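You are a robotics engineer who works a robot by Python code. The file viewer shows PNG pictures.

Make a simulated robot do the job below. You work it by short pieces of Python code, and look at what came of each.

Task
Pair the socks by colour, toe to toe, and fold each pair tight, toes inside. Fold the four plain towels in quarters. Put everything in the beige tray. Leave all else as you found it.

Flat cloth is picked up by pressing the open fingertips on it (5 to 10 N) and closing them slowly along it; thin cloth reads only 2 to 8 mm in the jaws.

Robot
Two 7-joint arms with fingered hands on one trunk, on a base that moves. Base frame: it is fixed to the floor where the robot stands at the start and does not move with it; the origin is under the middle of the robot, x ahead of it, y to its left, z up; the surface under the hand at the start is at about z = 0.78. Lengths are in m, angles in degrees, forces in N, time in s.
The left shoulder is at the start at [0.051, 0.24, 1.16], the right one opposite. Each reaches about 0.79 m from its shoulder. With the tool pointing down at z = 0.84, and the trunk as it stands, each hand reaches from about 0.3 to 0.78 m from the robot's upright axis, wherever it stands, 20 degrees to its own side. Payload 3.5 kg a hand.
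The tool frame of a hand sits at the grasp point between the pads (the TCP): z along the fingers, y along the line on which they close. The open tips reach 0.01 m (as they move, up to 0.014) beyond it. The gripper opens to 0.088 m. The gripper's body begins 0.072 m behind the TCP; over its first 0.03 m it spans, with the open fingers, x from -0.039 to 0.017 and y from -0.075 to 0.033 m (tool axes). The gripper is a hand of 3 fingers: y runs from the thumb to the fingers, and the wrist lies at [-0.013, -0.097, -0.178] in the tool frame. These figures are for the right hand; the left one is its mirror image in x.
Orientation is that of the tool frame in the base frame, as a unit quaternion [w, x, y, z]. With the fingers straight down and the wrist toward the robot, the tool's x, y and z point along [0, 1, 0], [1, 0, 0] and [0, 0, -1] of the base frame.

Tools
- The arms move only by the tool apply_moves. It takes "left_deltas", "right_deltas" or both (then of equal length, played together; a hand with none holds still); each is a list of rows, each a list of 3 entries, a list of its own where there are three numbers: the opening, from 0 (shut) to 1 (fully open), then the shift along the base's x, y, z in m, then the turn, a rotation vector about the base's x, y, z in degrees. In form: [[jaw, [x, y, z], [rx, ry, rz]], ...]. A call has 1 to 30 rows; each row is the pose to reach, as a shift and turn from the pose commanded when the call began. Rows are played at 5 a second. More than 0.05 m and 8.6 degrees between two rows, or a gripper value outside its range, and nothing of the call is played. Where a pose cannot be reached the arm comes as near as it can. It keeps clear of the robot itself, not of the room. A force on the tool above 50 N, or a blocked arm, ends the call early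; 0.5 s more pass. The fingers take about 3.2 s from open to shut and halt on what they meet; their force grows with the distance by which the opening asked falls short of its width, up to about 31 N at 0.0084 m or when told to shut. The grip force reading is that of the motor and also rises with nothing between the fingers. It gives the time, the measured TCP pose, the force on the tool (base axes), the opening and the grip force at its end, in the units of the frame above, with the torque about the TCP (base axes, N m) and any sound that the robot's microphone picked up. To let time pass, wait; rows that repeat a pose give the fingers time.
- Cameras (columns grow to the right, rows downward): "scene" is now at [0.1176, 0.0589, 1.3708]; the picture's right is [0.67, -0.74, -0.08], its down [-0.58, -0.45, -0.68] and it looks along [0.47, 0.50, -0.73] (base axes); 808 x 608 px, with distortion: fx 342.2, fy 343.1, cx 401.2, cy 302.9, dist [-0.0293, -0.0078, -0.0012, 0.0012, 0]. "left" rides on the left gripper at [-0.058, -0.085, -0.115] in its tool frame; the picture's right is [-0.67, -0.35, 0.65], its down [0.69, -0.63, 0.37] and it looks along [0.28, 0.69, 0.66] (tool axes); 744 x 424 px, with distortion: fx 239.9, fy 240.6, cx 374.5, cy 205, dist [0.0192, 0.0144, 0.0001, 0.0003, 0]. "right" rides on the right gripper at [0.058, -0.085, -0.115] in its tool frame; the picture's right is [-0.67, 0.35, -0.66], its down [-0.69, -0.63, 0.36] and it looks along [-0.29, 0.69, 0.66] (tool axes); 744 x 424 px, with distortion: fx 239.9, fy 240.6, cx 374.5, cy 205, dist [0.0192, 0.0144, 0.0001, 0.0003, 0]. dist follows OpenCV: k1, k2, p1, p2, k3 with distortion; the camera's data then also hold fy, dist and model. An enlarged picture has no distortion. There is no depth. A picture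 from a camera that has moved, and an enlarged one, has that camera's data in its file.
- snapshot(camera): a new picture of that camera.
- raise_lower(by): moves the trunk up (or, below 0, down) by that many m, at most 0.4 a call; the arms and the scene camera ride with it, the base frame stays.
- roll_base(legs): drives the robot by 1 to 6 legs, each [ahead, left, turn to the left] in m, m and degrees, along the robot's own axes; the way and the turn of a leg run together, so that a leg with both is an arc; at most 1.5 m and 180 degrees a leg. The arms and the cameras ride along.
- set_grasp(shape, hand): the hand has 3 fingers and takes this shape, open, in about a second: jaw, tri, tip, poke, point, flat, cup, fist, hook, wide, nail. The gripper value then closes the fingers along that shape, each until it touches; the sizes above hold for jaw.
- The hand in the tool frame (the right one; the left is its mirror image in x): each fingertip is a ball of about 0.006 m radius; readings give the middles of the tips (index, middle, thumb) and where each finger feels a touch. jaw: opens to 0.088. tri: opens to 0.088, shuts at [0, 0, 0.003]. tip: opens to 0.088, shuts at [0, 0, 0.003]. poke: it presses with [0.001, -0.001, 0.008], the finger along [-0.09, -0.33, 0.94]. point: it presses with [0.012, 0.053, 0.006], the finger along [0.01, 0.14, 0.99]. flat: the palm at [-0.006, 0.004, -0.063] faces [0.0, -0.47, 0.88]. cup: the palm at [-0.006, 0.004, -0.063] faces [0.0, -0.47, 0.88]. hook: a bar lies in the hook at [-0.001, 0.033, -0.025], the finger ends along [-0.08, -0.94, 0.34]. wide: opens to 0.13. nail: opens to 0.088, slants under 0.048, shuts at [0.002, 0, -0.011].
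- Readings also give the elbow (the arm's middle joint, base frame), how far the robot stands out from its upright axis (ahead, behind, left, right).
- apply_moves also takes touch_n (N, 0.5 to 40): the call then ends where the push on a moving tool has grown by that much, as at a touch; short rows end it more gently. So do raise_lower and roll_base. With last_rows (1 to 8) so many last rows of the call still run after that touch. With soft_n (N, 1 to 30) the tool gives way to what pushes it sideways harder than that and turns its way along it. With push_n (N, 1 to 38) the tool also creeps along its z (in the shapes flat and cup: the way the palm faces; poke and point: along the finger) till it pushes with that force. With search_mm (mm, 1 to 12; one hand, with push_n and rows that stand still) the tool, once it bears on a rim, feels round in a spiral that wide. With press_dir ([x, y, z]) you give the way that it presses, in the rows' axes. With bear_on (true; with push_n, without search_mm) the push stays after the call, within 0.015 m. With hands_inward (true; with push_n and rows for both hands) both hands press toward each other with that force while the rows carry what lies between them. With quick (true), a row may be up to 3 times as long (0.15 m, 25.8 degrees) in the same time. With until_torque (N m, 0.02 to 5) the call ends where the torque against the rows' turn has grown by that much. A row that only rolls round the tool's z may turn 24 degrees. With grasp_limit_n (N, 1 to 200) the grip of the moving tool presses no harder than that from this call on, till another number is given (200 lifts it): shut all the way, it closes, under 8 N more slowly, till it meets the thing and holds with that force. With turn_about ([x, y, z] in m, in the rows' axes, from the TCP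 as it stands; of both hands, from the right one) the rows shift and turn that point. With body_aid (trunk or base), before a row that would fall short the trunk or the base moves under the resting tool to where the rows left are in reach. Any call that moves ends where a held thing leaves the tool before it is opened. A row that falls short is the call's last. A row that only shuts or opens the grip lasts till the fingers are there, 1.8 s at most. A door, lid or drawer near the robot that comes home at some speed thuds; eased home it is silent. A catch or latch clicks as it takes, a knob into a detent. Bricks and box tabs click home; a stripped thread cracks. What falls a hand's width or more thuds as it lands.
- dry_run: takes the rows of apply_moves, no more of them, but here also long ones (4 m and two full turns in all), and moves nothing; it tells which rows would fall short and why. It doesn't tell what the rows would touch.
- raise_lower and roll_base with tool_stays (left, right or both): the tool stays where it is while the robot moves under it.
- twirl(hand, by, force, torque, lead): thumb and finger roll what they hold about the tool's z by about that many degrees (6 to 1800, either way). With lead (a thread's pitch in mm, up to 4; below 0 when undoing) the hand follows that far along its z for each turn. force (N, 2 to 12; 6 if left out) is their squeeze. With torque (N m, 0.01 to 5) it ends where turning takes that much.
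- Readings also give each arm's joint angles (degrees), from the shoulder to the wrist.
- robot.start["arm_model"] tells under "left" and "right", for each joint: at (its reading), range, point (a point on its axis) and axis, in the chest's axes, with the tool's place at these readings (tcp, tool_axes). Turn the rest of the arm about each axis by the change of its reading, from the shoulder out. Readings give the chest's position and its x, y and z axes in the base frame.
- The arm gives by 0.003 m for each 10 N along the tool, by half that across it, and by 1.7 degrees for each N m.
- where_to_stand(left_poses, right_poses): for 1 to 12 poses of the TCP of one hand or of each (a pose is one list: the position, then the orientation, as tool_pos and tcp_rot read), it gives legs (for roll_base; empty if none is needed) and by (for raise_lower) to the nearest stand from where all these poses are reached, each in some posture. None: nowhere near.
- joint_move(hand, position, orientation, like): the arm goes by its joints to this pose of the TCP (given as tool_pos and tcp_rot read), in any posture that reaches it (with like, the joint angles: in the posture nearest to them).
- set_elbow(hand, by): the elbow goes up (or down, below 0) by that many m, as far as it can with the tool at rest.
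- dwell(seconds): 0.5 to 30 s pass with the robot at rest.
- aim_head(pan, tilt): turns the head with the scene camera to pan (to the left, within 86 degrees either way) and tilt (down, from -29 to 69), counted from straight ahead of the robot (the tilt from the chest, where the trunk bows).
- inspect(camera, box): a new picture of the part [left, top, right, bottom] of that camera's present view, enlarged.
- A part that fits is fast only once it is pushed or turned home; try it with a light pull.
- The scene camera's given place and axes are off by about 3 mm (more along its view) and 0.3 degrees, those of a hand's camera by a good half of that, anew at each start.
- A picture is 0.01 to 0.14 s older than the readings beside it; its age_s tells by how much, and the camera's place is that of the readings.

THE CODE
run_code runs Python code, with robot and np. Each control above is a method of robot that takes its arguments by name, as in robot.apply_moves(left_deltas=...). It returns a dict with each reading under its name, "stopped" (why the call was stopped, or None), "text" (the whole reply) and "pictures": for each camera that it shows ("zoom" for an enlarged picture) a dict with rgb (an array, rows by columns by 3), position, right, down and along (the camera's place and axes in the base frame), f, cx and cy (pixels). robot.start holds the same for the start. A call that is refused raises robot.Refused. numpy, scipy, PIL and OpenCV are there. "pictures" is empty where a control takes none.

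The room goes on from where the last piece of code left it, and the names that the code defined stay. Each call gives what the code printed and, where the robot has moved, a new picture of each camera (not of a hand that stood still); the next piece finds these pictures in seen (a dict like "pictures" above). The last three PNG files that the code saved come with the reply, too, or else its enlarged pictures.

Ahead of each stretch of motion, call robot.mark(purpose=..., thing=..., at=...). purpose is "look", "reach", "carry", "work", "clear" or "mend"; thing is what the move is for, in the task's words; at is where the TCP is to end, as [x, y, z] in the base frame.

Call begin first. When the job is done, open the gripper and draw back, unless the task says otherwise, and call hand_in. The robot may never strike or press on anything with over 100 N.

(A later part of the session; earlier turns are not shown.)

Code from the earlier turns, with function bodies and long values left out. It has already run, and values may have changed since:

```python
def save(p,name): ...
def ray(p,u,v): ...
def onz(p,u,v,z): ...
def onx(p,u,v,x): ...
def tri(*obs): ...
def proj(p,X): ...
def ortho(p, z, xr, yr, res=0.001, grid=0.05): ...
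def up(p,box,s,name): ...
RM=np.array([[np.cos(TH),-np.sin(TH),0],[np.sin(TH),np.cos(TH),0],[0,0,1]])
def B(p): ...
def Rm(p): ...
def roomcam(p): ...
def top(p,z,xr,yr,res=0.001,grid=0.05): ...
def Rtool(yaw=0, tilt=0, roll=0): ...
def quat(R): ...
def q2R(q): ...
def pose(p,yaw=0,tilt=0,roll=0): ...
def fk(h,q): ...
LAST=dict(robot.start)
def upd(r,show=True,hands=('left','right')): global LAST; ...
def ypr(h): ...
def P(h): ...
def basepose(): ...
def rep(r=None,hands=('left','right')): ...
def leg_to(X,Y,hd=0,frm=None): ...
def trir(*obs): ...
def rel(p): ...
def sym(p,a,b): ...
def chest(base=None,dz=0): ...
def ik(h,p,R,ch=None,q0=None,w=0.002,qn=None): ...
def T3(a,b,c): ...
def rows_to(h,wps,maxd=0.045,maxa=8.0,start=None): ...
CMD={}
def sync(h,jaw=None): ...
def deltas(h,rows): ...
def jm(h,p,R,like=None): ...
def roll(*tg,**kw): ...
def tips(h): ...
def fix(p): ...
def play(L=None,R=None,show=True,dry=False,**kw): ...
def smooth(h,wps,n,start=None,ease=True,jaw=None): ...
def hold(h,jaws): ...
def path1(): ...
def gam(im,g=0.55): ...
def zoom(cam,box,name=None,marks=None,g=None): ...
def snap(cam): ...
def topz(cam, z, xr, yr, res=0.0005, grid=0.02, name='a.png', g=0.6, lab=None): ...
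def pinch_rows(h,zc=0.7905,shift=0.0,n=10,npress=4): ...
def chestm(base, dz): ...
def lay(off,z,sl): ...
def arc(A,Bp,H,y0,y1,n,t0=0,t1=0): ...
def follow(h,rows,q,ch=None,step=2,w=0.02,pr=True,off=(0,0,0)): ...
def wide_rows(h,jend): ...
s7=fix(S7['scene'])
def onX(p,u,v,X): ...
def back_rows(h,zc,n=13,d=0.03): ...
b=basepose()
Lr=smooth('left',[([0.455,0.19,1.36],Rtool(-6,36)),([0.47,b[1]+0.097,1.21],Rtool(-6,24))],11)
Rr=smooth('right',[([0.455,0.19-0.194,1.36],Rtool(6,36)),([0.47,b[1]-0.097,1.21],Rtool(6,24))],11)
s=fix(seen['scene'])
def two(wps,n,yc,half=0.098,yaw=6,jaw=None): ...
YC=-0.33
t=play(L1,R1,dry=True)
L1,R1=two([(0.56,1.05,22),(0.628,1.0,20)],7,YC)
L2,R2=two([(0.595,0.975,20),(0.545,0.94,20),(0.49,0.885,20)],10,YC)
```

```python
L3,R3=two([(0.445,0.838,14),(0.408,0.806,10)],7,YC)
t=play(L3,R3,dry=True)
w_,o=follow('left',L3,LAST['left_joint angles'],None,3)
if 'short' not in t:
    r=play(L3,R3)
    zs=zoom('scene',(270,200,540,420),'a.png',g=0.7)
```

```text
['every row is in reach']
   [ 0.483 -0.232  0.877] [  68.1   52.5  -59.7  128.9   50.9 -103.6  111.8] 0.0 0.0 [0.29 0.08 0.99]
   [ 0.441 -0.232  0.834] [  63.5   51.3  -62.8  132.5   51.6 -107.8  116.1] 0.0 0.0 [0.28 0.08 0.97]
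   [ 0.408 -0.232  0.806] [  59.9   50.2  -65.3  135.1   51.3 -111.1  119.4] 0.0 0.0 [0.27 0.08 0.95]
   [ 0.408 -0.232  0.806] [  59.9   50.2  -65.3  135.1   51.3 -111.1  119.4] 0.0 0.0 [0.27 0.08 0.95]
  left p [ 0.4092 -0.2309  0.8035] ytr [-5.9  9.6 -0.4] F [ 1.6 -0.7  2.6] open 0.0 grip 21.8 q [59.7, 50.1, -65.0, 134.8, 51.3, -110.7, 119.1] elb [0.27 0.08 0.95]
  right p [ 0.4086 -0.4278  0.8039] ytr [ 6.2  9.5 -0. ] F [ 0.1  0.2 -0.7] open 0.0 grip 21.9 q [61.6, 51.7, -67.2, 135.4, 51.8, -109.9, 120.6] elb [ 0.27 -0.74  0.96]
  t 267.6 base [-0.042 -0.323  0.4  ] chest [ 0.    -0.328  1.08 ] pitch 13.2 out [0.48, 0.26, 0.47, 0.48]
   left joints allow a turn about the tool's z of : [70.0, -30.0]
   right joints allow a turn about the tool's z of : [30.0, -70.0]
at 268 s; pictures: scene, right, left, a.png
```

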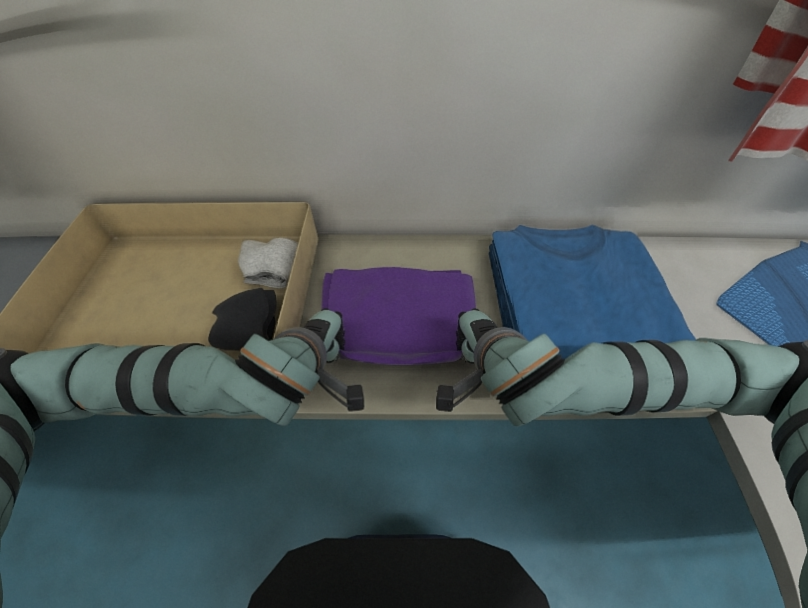

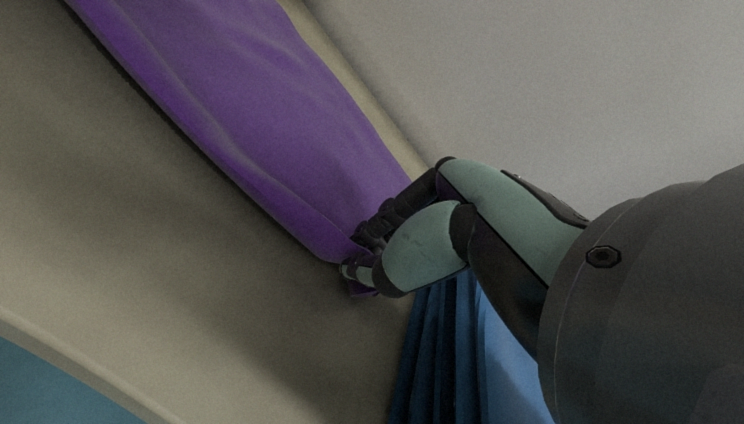

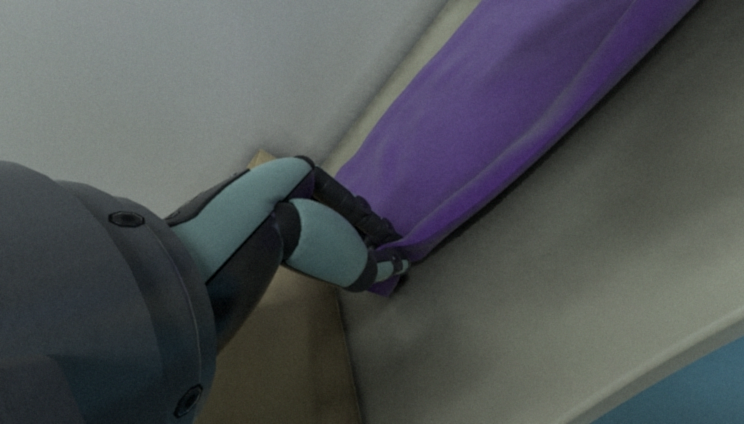

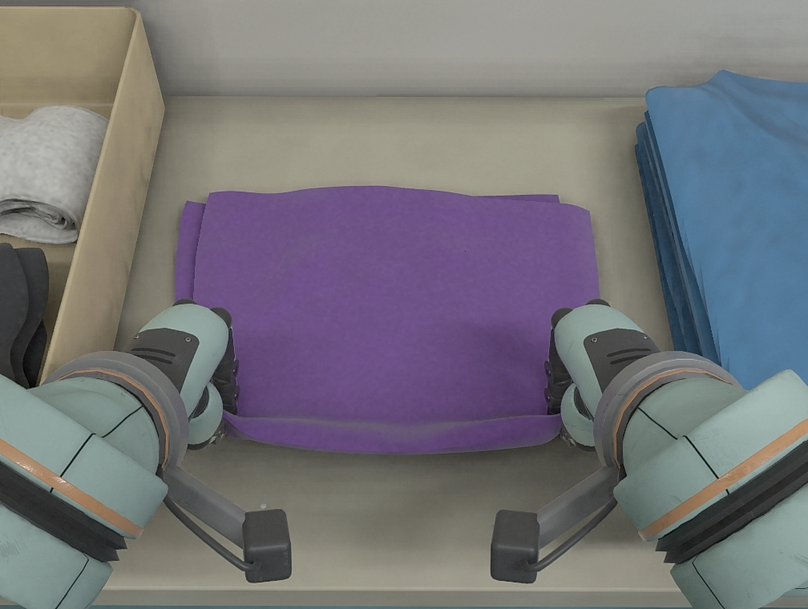

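```python
robot.mark(purpose='reach',thing='middle of the halved purple towel',at=list(B([0.425,YC,0.80])))
def release(h,jo=0.3,keep=1.0,n=4,dz=0.0):
    p,R,j=CMD[h];ty=R[:,1]*[1,1,0]
    rows=[(jo*i/n,p-ty*keep*0.044*jo*i/n+[0,0,dz*i/n],R) for i in range(1,n+1)]
    return rows+[rows[-1]]
Lr=release('left',dz=0.002);Rr=release('right',dz=0.002)
pl,pr=Lr[-1][1],Rr[-1][1]
Lr+=smooth('left',[(pl+[-0.004,0,0.035],None),([0.415,YC+0.06,0.875],Rtool(-55,3))],9,start=(pl,Lr[-1][2],0.3),jaw=0.45)
Rr+=smooth('right',[(pr+[-0.004,0,0.035],None),([0.52,YC-0.06,0.875],Rtool(55,3))],9,start=(pr,Rr[-1][2],0.3),jaw=0.45)
t=play(Lr,Rr,dry=True)
if 'short' not in t:
    r=play(Lr,Rr)
    za=topz('scene',0.789,(0.35,0.64),(-0.49,-0.17),res=0.0004,name='a.png',g=0.7)
```

```text
['every row is in reach']
  left p [ 0.416  -0.2694  0.8727] ytr [-55.1   3.1  -0.2] F [-0.6  0.3 -0.2] open 0.0389 grip 0.0 q [71.0, 58.4, -55.8, 125.9, 82.1, -70.6, 47.8] elb [0.28 0.1  1.02]
  right p [ 0.5206 -0.3897  0.8731] ytr [55.2  2.8  0.1] F [-1.3 -1.  -1.3] open 0.0391 grip 0.1 q [77.3, 52.7, -57.8, 101.1, 92.3, -64.7, 26.4] elb [ 0.31 -0.72  1.03]
  t 271.1 base [-0.042 -0.323  0.4  ] chest [ 1.00e-03 -3.28e-01  1.08e+00] pitch 13.2 out [0.61, 0.26, 0.49, 0.46]
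   left joints allow a turn about the tool's z of : [120.0, -80.0]
   right joints allow a turn about the tool's z of : [100.0, -110.0]
at 271 s; pictures: scene, right, left, a.png
```

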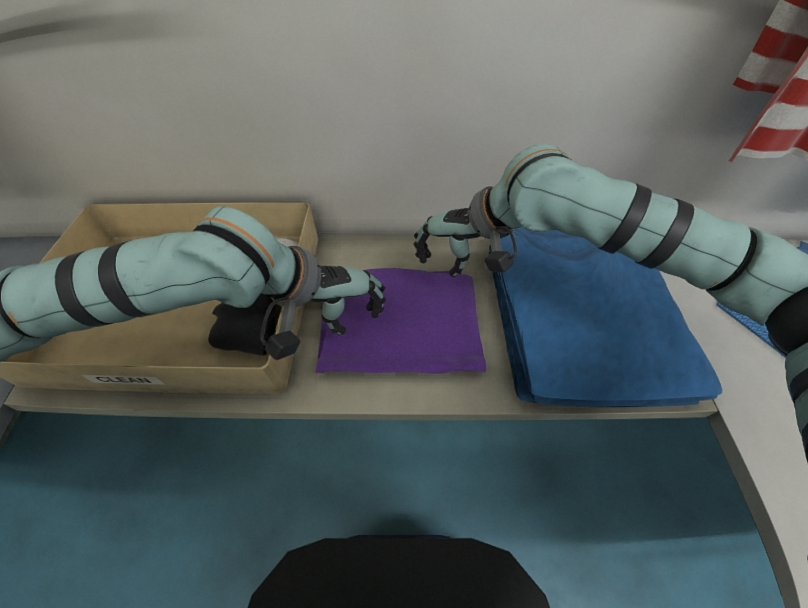

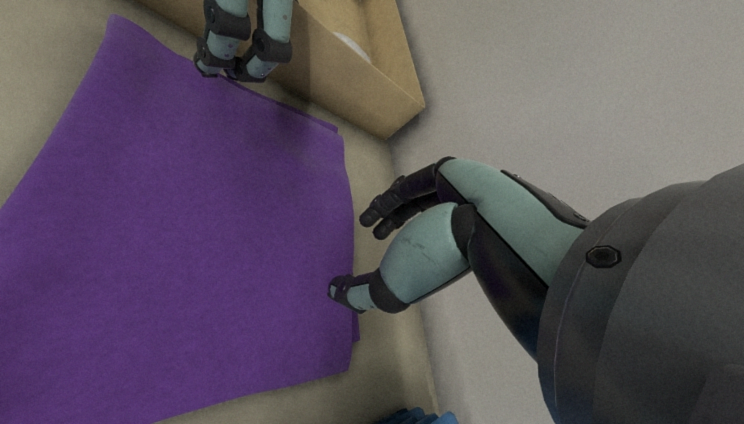

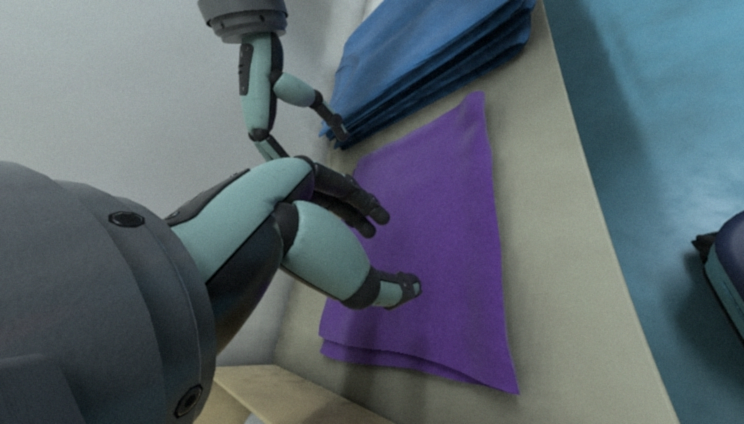

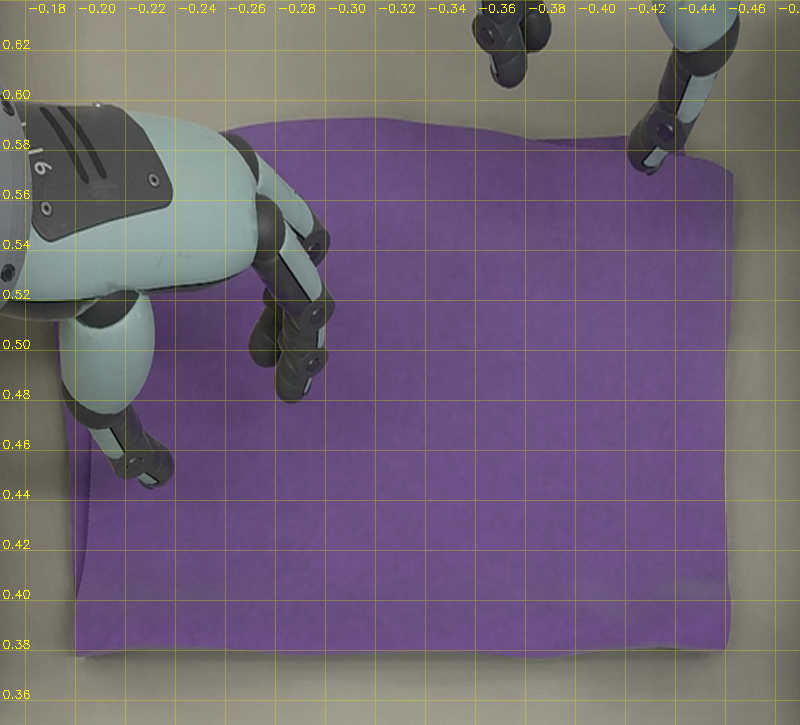

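```python
GL=np.array([0.406,-0.3305,0.799]);GR=np.array([0.561,-0.327,0.799])
Lr=smooth('left',[(GL+[0,0.008,0.03],Rtool(-86)),(GL,Rtool(-90))],7,jaw=0.45)
Rr=smooth('right',[(GR+[-0.004,-0.008,0.03],Rtool(86)),(GR,Rtool(90))],7,jaw=0.45)
t=play(Lr,Rr,dry=True)
if 'short' not in t:
    r=play(Lr,Rr)
    r=play(pinch_rows('left',zc=0.7925,n=10),pinch_rows('right',zc=0.7925,n=10),push_n=8,grasp_limit_n=25)
    zs=zoom('scene',(290,210,520,400),'a.png',g=0.7)
```

```text
['every row is in reach']
  left p [ 0.4065 -0.3302  0.7969] ytr [-90.   -0.1  -0.1] F [ 0.3 -0.2  1.6] open 0.0389 grip 0.0 q [70.4, 42.3, -61.7, 105.9, 99.2, -67.8, -0.7] elb [0.31 0.03 0.97]
  right p [ 0.5616 -0.3267  0.797 ] ytr [90.  -0.2  0.2] F [-0.  -0.3  0.8] open 0.0394 grip 0.1 q [79.7, 26.6, -55.0, 58.1, 117.2, -78.2, -30.9] elb [ 0.34 -0.6   0.99]
  t 273.1 base [-0.042 -0.323  0.4  ] chest [ 1.00e-03 -3.28e-01  1.08e+00] pitch 13.2 out [0.67, 0.26, 0.42, 0.35]
   left joints allow a turn about the tool's z of : [100.0, -110.0]
   right joints allow a turn about the tool's z of : [100.0, -20.0]
  left p [ 0.4067 -0.33    0.7933] ytr [-89.9   0.1  -0. ] F [0.4 1.2 9.2] open 0.009 grip 24.9 q [69.9, 42.0, -61.8, 105.4, 98.8, -67.3, -1.3] elb [0.31 0.03 0.97]
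  right p [ 0.5616 -0.3252  0.7933] ytr [89.9  0.   0.1] F [ 1.3 -0.8  8.8] open 0.0087 grip 25.4 q [79.3, 26.0, -54.7, 57.1, 116.8, -77.9, -31.7] elb [ 0.34 -0.6   0.99]
  t 278.8 base [-0.042 -0.323  0.4  ] chest [-1.00e-03 -3.28e-01  1.08e+00] pitch 13.1 out [0.67, 0.26, 0.42, 0.34]
   left_mean force : [0.39, 0.02, 7.89]
   right_mean force : [-0.74, -0.14, 8.07]
   left joints allow a turn about the tool's z of : [100.0, -110.0]
   right joints allow a turn about the tool's z of : [100.0, -20.0]
at 279 s; pictures: scene, right, left, a.png
```

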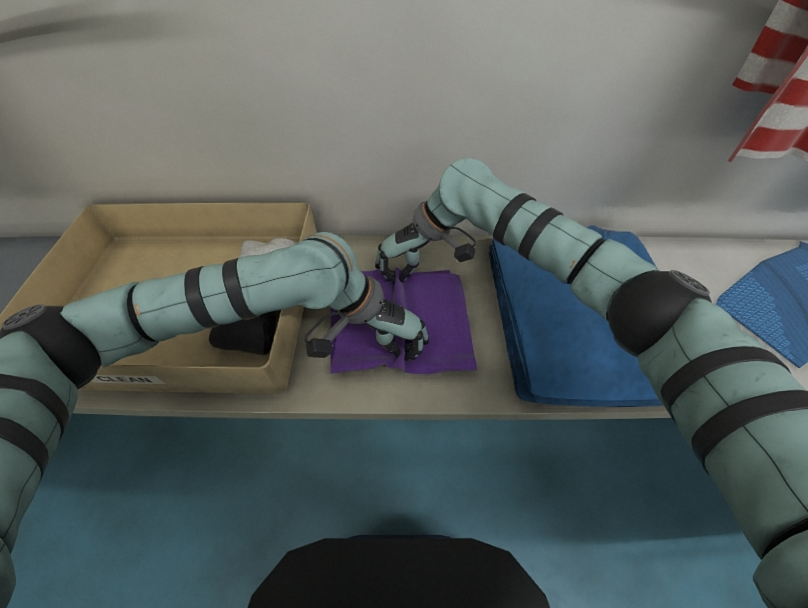

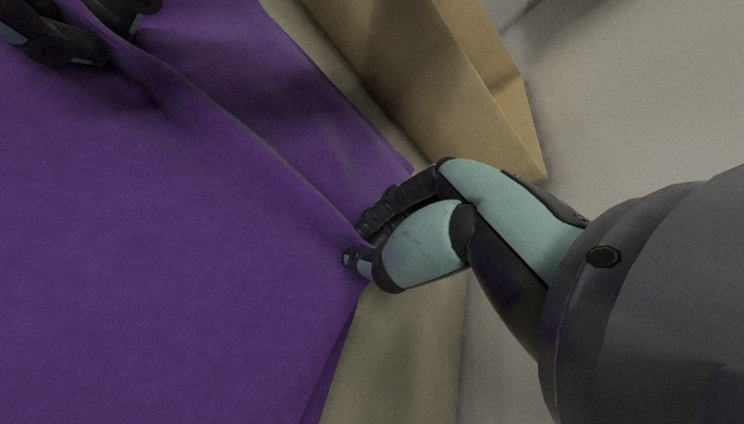

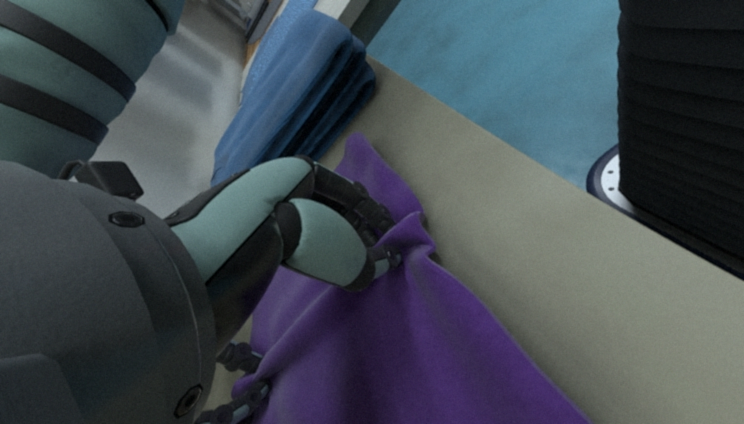

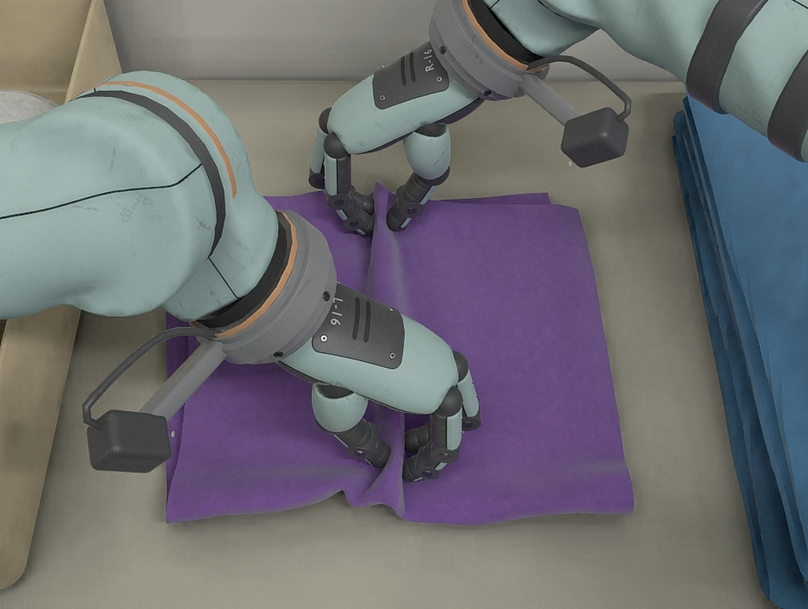

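```python
robot.mark(purpose='work',thing='purple towel: second fold',at=list(B([0.35,-0.30,1.01])))
pl,pr=CMD['left'][0],CMD['right'][0]
def pairpath(wps,n,sp=0.158,jaw=None,near='left',dy=0.0):
    # wps: (x of the near hand, y, z, lean): both hands on one line along X; lean>0 tips the fingers toward +Y
    out={}
    for h,yaw in(('left',-90),('right',90)):
        k=0 if h==near else 1
        out[h]=smooth(h,[([w[0]+sp*k,w[1]+dy*k,w[2]],Rtool(yaw,w[3]*(1 if h=='right' else -1))) for w in wps],n,jaw=jaw)
    return out['left'],out['right']
Lr,Rr=pairpath([(0.404,-0.329,0.86,0),(0.39,-0.329,0.94,0),(0.345,-0.31,1.01,0)],12)
t=play(Lr,Rr,dry=True)
if 'short' not in t:
    r=play(Lr,Rr)
```

```text
['every row is in reach']
  left p [ 0.3462 -0.3098  1.0063] ytr [-90.4  -0.1  -0.5] F [ 2.4 -1.  -1.3] open 0.0072 grip 24.9 q [94.4, 56.7, -53.2, 122.1, 127.0, -78.4, 19.6] elb [0.32 0.06 1.12]
  right p [ 0.5032 -0.3118  1.0057] ytr [90.3 -0.2 -0.2] F [-2.2  0.6 -0.9] open 0.0075 grip 25.1 q [97.2, 39.3, -53.9, 80.4, 131.1, -89.9, -2.2] elb [ 0.35 -0.63  1.1 ]
  t 281.8 base [-0.042 -0.323  0.4  ] chest [ 0.002 -0.328  1.079] pitch 13.3 out [0.61, 0.26, 0.46, 0.38]
   left joints allow a turn about the tool's z of : [50.0, -150.0]
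   right joints allow a turn about the tool's z of : [110.0, -50.0]
at 282 s; pictures: scene, right, left
```

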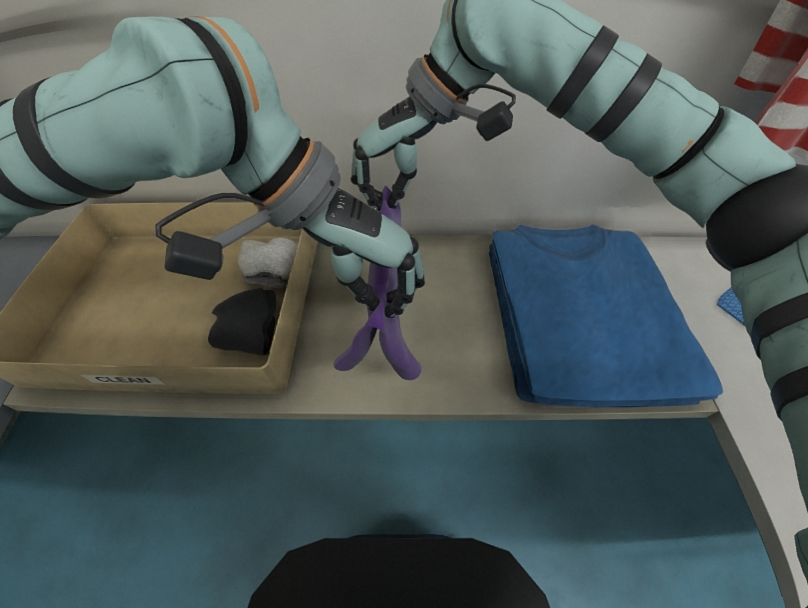

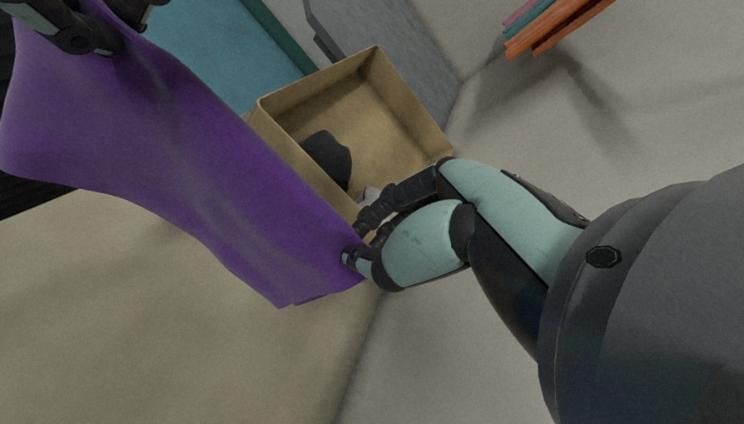

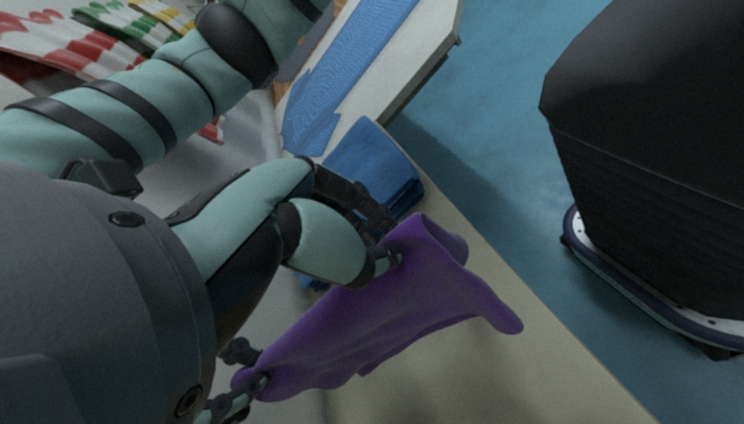

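```python
s=fix(seen['scene'])
print('left leaf corner',trir((s,339,367),(seen['left'],519,328)))
print('right leaf corner',trir((s,415,376),(seen['right'],8,170)),trir((s,415,376),(seen['left'],465,257)))
print(onz(seen['right'],279,308,0.893)@RM, onz(seen['left'],364,375,0.893)@RM)
zl=zoom('left',(200,180,560,424),'a.png',g=0.7)
zs=zoom('scene',(310,170,470,400),'b.png',g=0.7)
```

```text
left leaf corner (array([ 0.3291, -0.2553,  0.9053]), [0.0027, 0.0027])
right leaf corner (array([ 0.3303, -0.3494,  0.8815]), [0.0028, 0.0028]) (array([ 0.3399, -0.3449,  0.8501]), [0.0059, 0.0059])
[ 0.5125758  -0.33491702  0.893     ] [ 0.48849303 -0.29317594  0.893     ]
at 283 s; pictures: a.png, b.png
```

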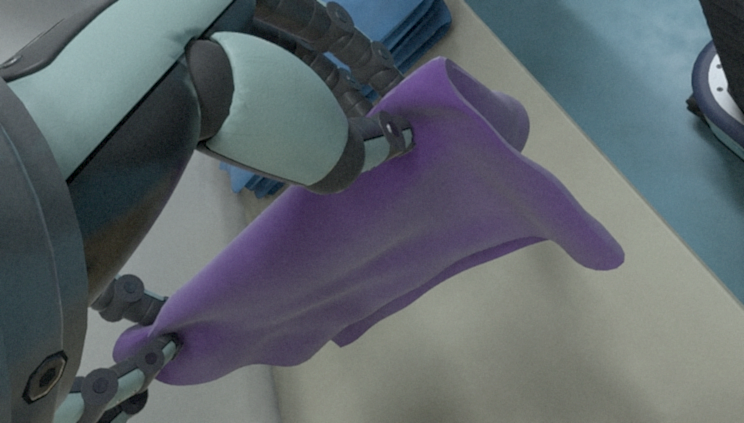

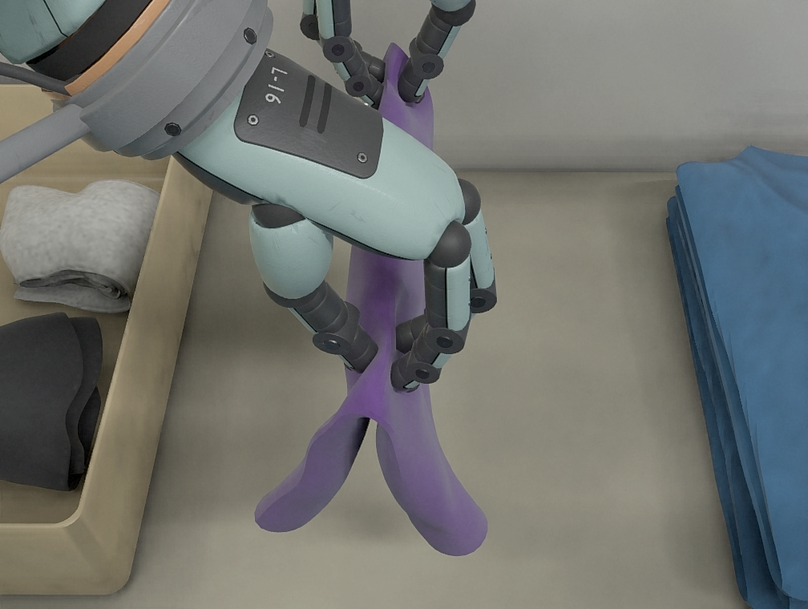

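```python
robot.mark(purpose='carry',thing='purple towel',at=list(B([0.41,0.145,0.81])))
def pairpath(wps,n,sp=0.158,jaw=None,near='left',dy=0.0):
    # wps: (x of the near hand, y, z, lean of left, lean of right); lean>0 tips the fingers toward +Y
    out={}
    for h,yaw in(('left',-90),('right',90)):
        k=0 if h==near else 1
        out[h]=smooth(h,[([w[0]+sp*k,w[1]+dy*k,w[2]],Rtool(yaw,(w[4] if h=='right' else -w[3]))) for w in wps],n,jaw=jaw)
    return out['left'],out['right']
Lr,Rr=pairpath([(0.345,-0.25,1.025,5,10)],4)
t=play(Lr,Rr,dry=True)
if 'short' not in t:
    r=play(Lr,Rr,show=False)
    r=roll((-0.005,0.045,0))
    Lr,Rr=pairpath([(0.40,0.19,0.98,20,20),(0.412,0.225,0.925,30,25)],8)
    st_l=(Lr[-1][1],Lr[-1][2],0);
    t=play(Lr+[(0,np.array([0.412,0.145,0.81]),Rtool(-90,-15))],Rr+[(0,np.array([0.57,0.145,0.81]),Rtool(90,12))],dry=True)
    w_,o=follow('left',Lr,LAST['left_joint angles'],None,4);w_,o=follow('right',Rr,LAST['right_joint angles'],None,4)
```

```text
['every row is in reach']
  left p [0.3798 0.1307 1.0214] ytr [-89.2  -5.2  -0.4] F [2.4 0.5 2.6] open 0.007 grip 25.0 q [95.2, 66.5, -51.6, 123.6, 137.8, -85.3, 16.0] elb [0.31 0.48 1.14]
  right p [0.537  0.13   1.0204] ytr [91.3  9.5 -0. ] F [-3.8 -0.7 -1.1] open 0.007 grip 25.5 q [96.3, 32.6, -50.1, 76.7, 127.1, -81.7, -5.2] elb [ 0.4  -0.22  1.09]
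  t 288.1 base [-0.003  0.045  0.9  ] chest [0.037 0.047 1.079] pitch 13.3 out [0.61, 0.26, 0.5, 0.35]
['every row is in reach']
   [0.383 0.14  1.017] [ 95.   67.3 -52.5 122.9 138.6 -87.4  15. ] 0.0 0.0 [0.32 0.48 1.14]
   [0.403 0.2   0.968] [ 94.8  68.9 -60.8 121.3 137.  -98.8  14.1] 0.0 0.0 [0.31 0.49 1.13]
   [0.412 0.225 0.925] [  91.9   67.7  -65.6  121.1  130.9 -101.9   14.7] 0.0 0.0 [0.31 0.49 1.12]
   [0.541 0.141 1.016] [ 95.6  30.4 -49.8  74.4 125.7 -79.8  -7.1] 0.0 0.0 [ 0.4  -0.21  1.08]
   [0.562 0.203 0.965] [ 89.3  19.5 -47.2  63.9 119.2 -67.1 -21.3] 0.0 0.0 [ 0.4  -0.17  1.03]
   [0.57  0.225 0.925] [ 85.8  13.6 -45.7  56.7 118.1 -63.  -31. ] 0.0 0.0 [ 0.39 -0.15  1.  ]
at 289 s; pictures: scene, right, left
```

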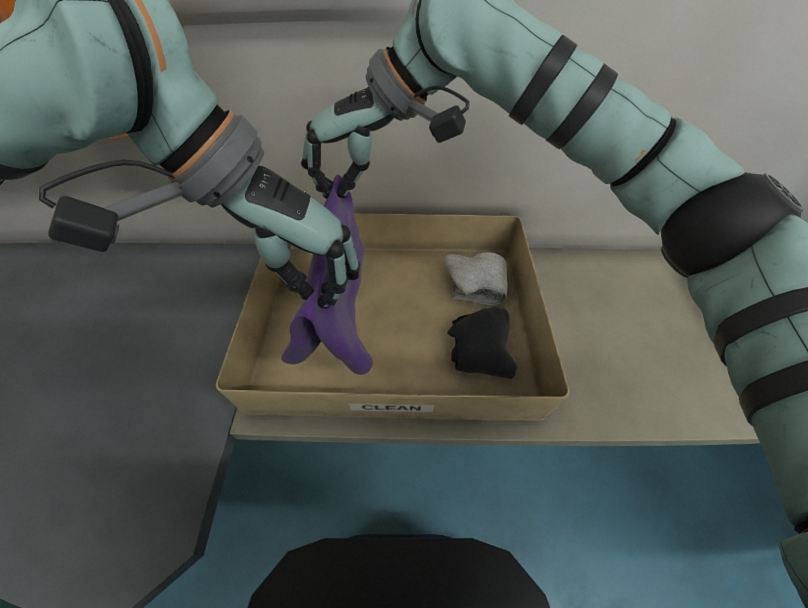

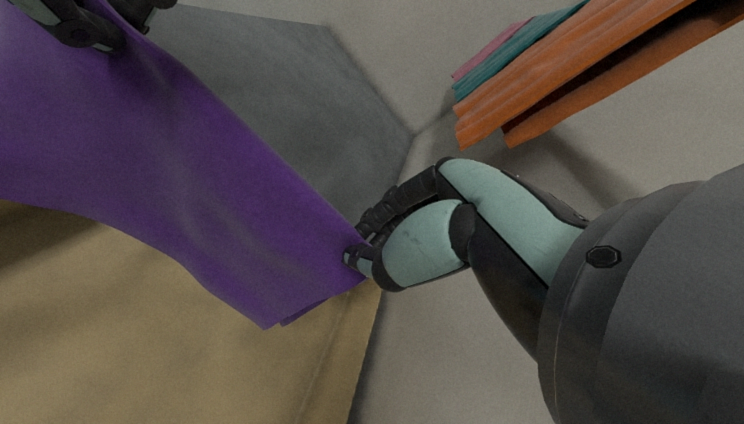

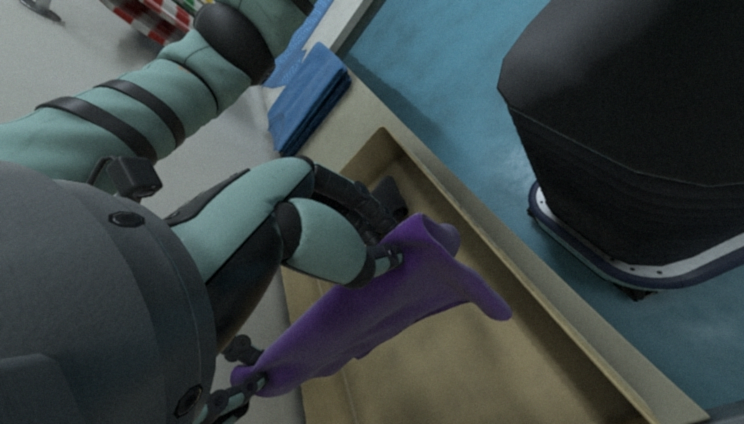

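```python
Lr,Rr=pairpath([(0.40,0.185,0.975,22,20),(0.412,0.21,0.925,34,27)],8,sp=0.156)
r=play(Lr,Rr)
zs=zoom('scene',(200,200,420,420),'a.png',g=0.7)
```

```text
left p [0.4124 0.2095 0.9246] ytr [-90.2 -33.9  -0.4] F [0.3 0.1 1.3] open 0.0064 grip 24.9 q [96.8, 63.1, -69.9, 119.8, 131.7, -104.6, 20.1] elb [0.33 0.46 1.13]
  right p [0.5682 0.2094 0.9246] ytr [89.8 27.  -0. ] F [-1.5 -0.9 -1.7] open 0.0067 grip 25.0 q [82.2, 16.4, -43.4, 62.5, 116.8, -63.0, -30.0] elb [ 0.38 -0.17  0.99]
  t 294.4 base [-0.003  0.045  0.9  ] chest [0.037 0.046 1.079] pitch 13.3 out [0.64, 0.26, 0.47, 0.3]
   left joints allow a turn about the tool's z of : [50.0, -140.0]
   right joints allow a turn about the tool's z of : [90.0, -30.0]
at 295 s; pictures: scene, right, left, a.png
```

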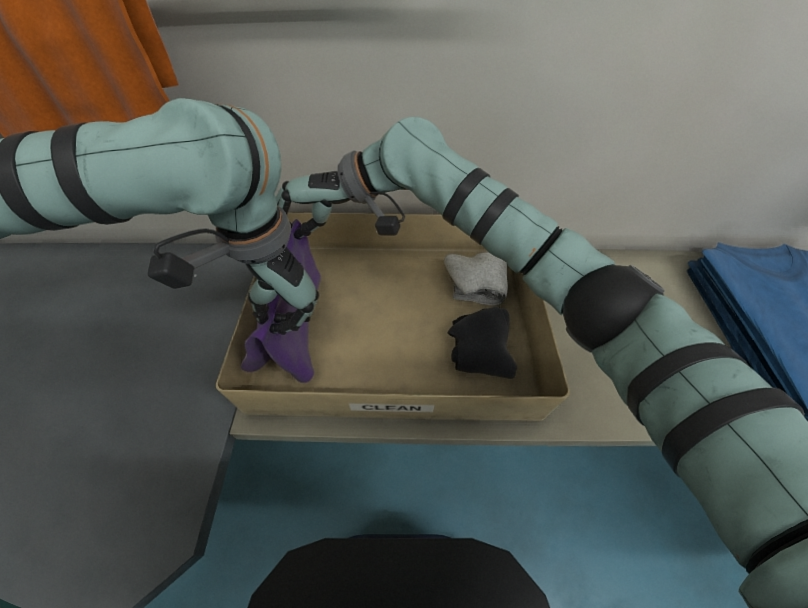

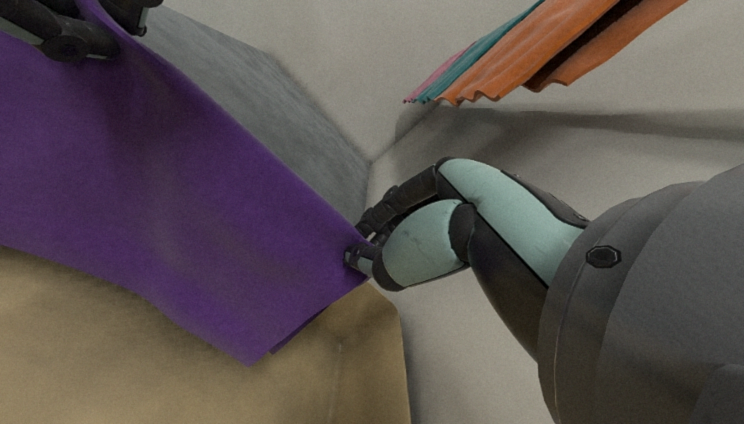

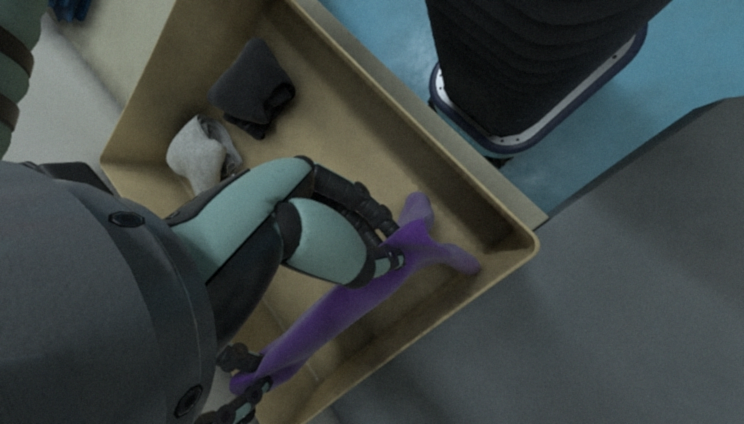

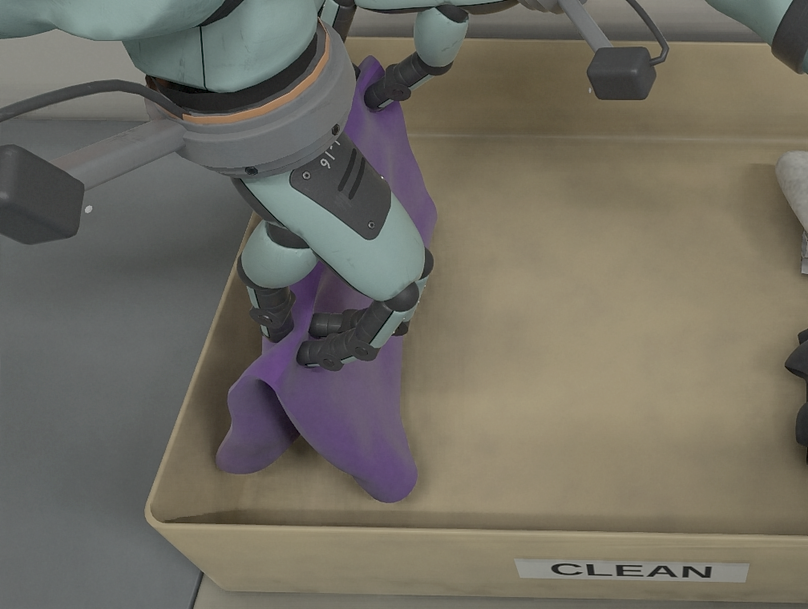

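```python
s=fix(seen['scene'])
print('right leaf near',trir((s,306,379),(seen['left'],421,196)))
print('left leaf near',trir((s,247,369),(seen['left'],478,267)))
print('right leaf far',trir((s,321,278),(seen['right'],250,365)))
```

```text
right leaf near (array([0.388 , 0.1872, 0.8123]), [0.0027, 0.0027])
left leaf near (array([0.394 , 0.2708, 0.8284]), [0.0042, 0.0042])
right leaf far (array([0.5763, 0.1911, 0.8158]), [0.0007, 0.0007])
at 295 s; pictures: none, as the robot has not moved
```

```python
robot.mark(purpose='carry',thing='purple towel',at=list(B([0.412,0.02,0.812])))
Lr,Rr=pairpath([(0.412,0.195,0.903,34,27),(0.412,0.16,0.892,32,25),(0.412,0.115,0.88,28,22)],8,sp=0.156)
r=play(Lr,Rr)
zs=zoom('scene',(220,200,440,420),'a.png',g=0.7)
```

```text
left p [0.4117 0.1128 0.8797] ytr [-90.3 -28.3  -0.4] F [ 2.  -0.9  0.3] open 0.0064 grip 24.9 q [94.0, 46.8, -71.3, 113.6, 120.2, -96.9, 24.8] elb [0.37 0.4  1.09]
  right p [0.5679 0.1133 0.8801] ytr [89.8 22.3 -0.2] F [-2.4 -0.6 -0.4] open 0.0067 grip 25.1 q [73.7, 28.7, -44.0, 73.6, 119.6, -67.3, -30.6] elb [ 0.37 -0.24  0.97]
  t 297.9 base [-0.003  0.045  0.9  ] chest [0.037 0.045 1.08 ] pitch 13.3 out [0.64, 0.26, 0.4, 0.37]
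   left joints allow a turn about the tool's z of : [60.0, -120.0]
   right joints allow a turn about the tool's z of : [90.0, -50.0]
at 298 s; pictures: scene, right, left, a.png
```

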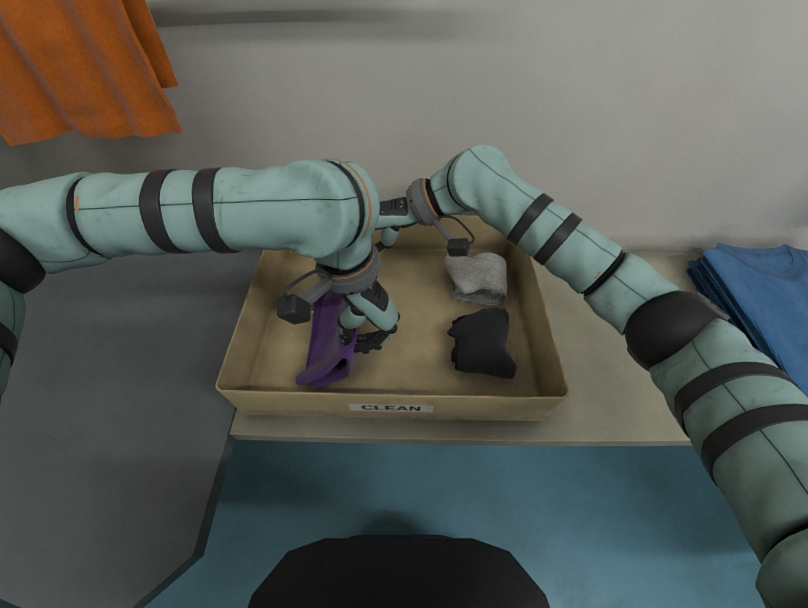

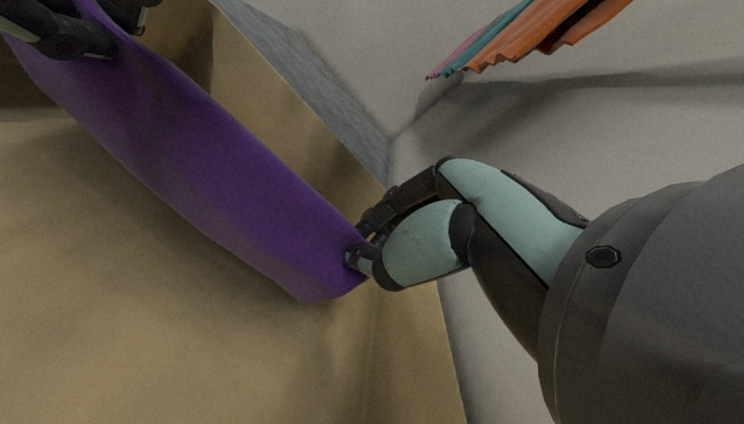

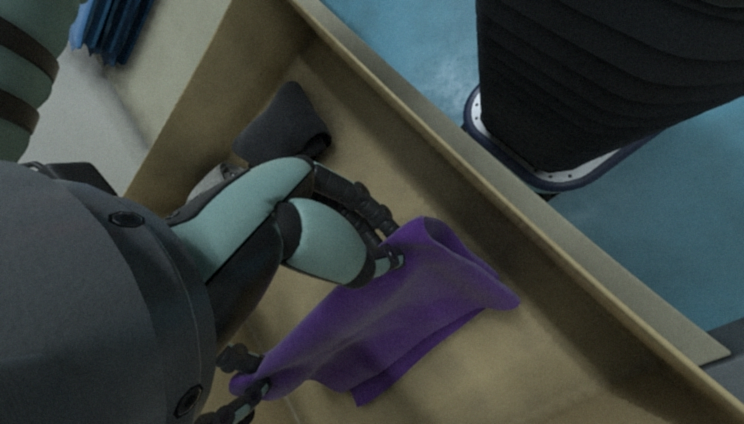

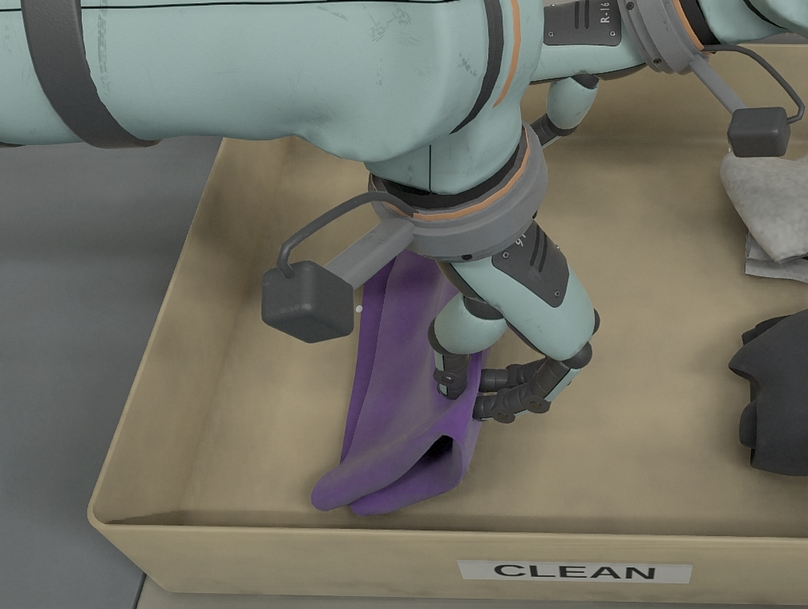

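```python
Lr,Rr=pairpath([(0.416,0.075,0.852,18,14),(0.419,0.045,0.826,10,8),(0.42,0.026,0.812,5,5)],8,sp=0.156)
t=play(Lr,Rr,dry=True)
r=play(Lr,Rr)
zs=zoom('scene',(280,220,520,420),'a.png',g=0.7)
```

```text
['every row is in reach']
  left p [0.4201 0.0242 0.812 ] ytr [-90.2  -5.   -0.3] F [0.4 0.8 1.3] open 0.0046 grip 25.0 q [74.3, 37.1, -62.3, 107.9, 98.1, -76.7, 11.0] elb [0.35 0.38 0.98]
  right p [0.5757 0.025  0.8125] ytr [90.1  5.2 -0.2] F [-1.5  0.1 -0.1] open 0.007 grip 25.2 q [72.8, 35.3, -49.9, 72.8, 117.4, -76.6, -28.4] elb [ 0.37 -0.27  0.97]
  t 300.7 base [-0.003  0.045  0.9  ] chest [0.036 0.045 1.079] pitch 13.3 out [0.65, 0.26, 0.39, 0.4]
   left joints allow a turn about the tool's z of : [100.0, -100.0]
   right joints allow a turn about the tool's z of : [100.0, -50.0]
at 302 s; pictures: scene, right, left, a.png
```

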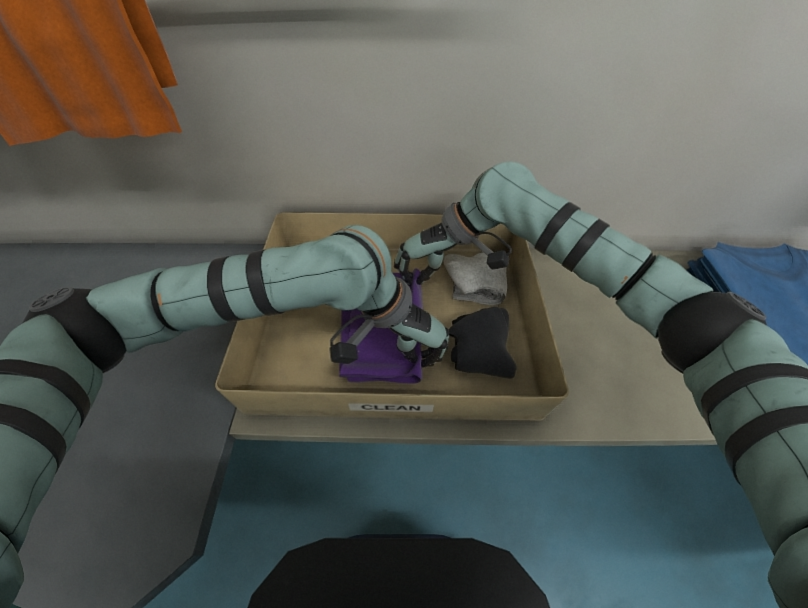

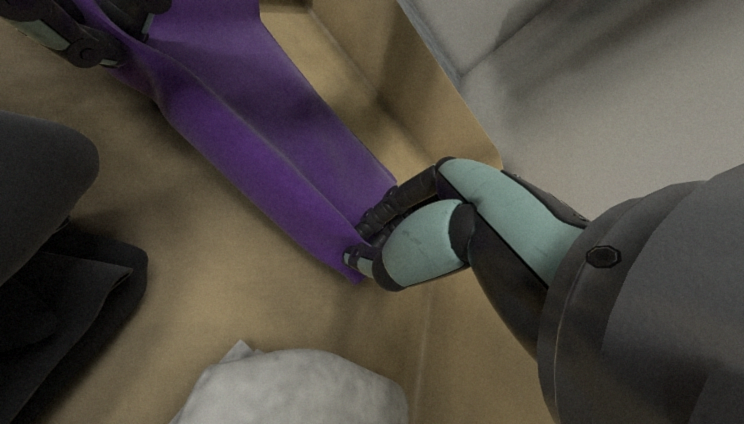

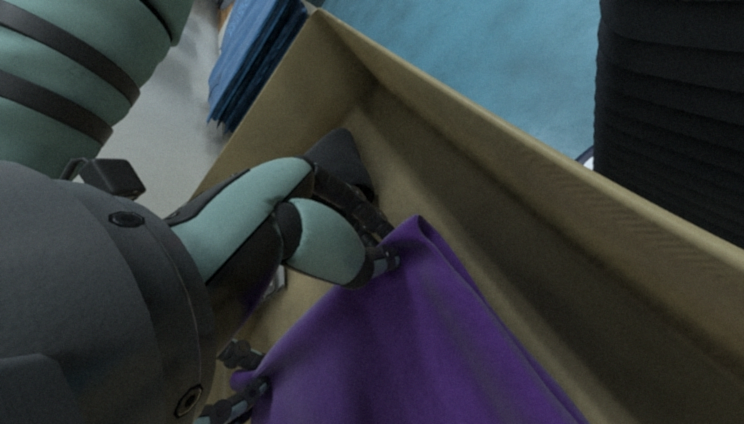

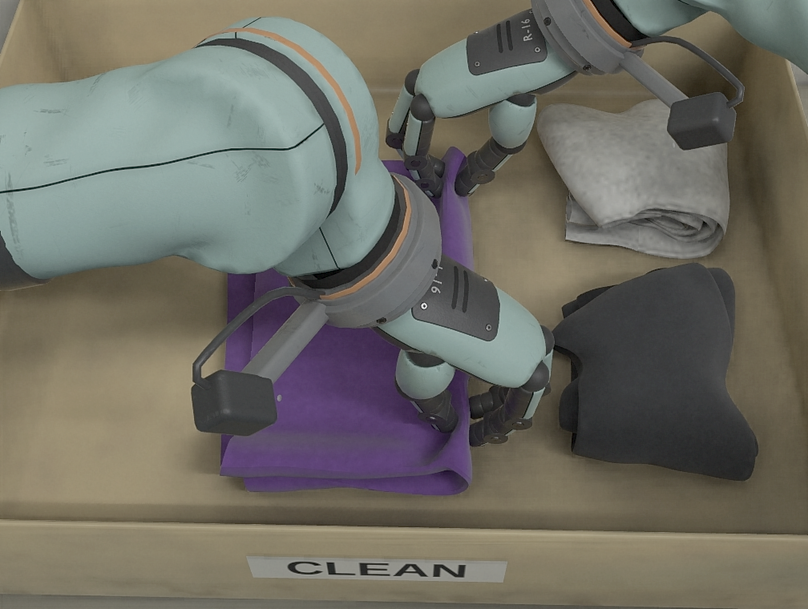

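```python
robot.mark(purpose='clear',thing='purple towel',at=list(B([0.40,0.17,0.98])))
def release2(h,dy,jo=0.26,n=4):
    p,R,j=CMD[h]
    rows=[(jo*i/n,p+np.array([0,dy*i/n,0]),R) for i in range(1,n+1)]
    return rows+[rows[-1]]
Lr=release2('left',-0.011);Rr=release2('right',-0.011)
pl,pr=Lr[-1][1],Rr[-1][1]
Lr+=smooth('left',[(pl+[0,0,0.045],None),([0.40,0.12,0.95],Rtool(-65)),([0.39,0.20,1.03],Rtool(-35,18))],12,start=(pl,Lr[-1][2],0.26),jaw=0.5)
Rr+=smooth('right',[(pr+[0,0,0.045],None),([0.50,-0.06,0.95],Rtool(62)),([0.42,-0.09,1.03],Rtool(30,18))],12,start=(pr,Rr[-1][2],0.26),jaw=0.5)
t=play(Lr,Rr,dry=True)
if 'short' not in t:
    r=play(Lr,Rr)
    za=topz('scene',0.80,(0.34,0.68),(-0.16,0.28),res=0.0005,name='a.png',g=0.7)
    zs=zoom('scene',(280,220,520,420),'b.png',g=0.7)
```

```text
['left hand would fall short: row 15, 16, 17 (row 15: joint 4 at its end (1 is at the shoulder); short by 0.016 m and 6.0 degrees; another posture of the arm reaches the last pose; with body_aid the robot looks for a place from which the rows are in reach)', 'right hand would fall short: row 16, 17 (row 16: joint 4 at its end (1 is at the shoulder); short by 0.004 m and 2.0 degrees; another posture of the arm reaches the last pose; with body_aid the robot looks for a place from which the rows are in reach)']
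at 303 s; pictures: scene
```

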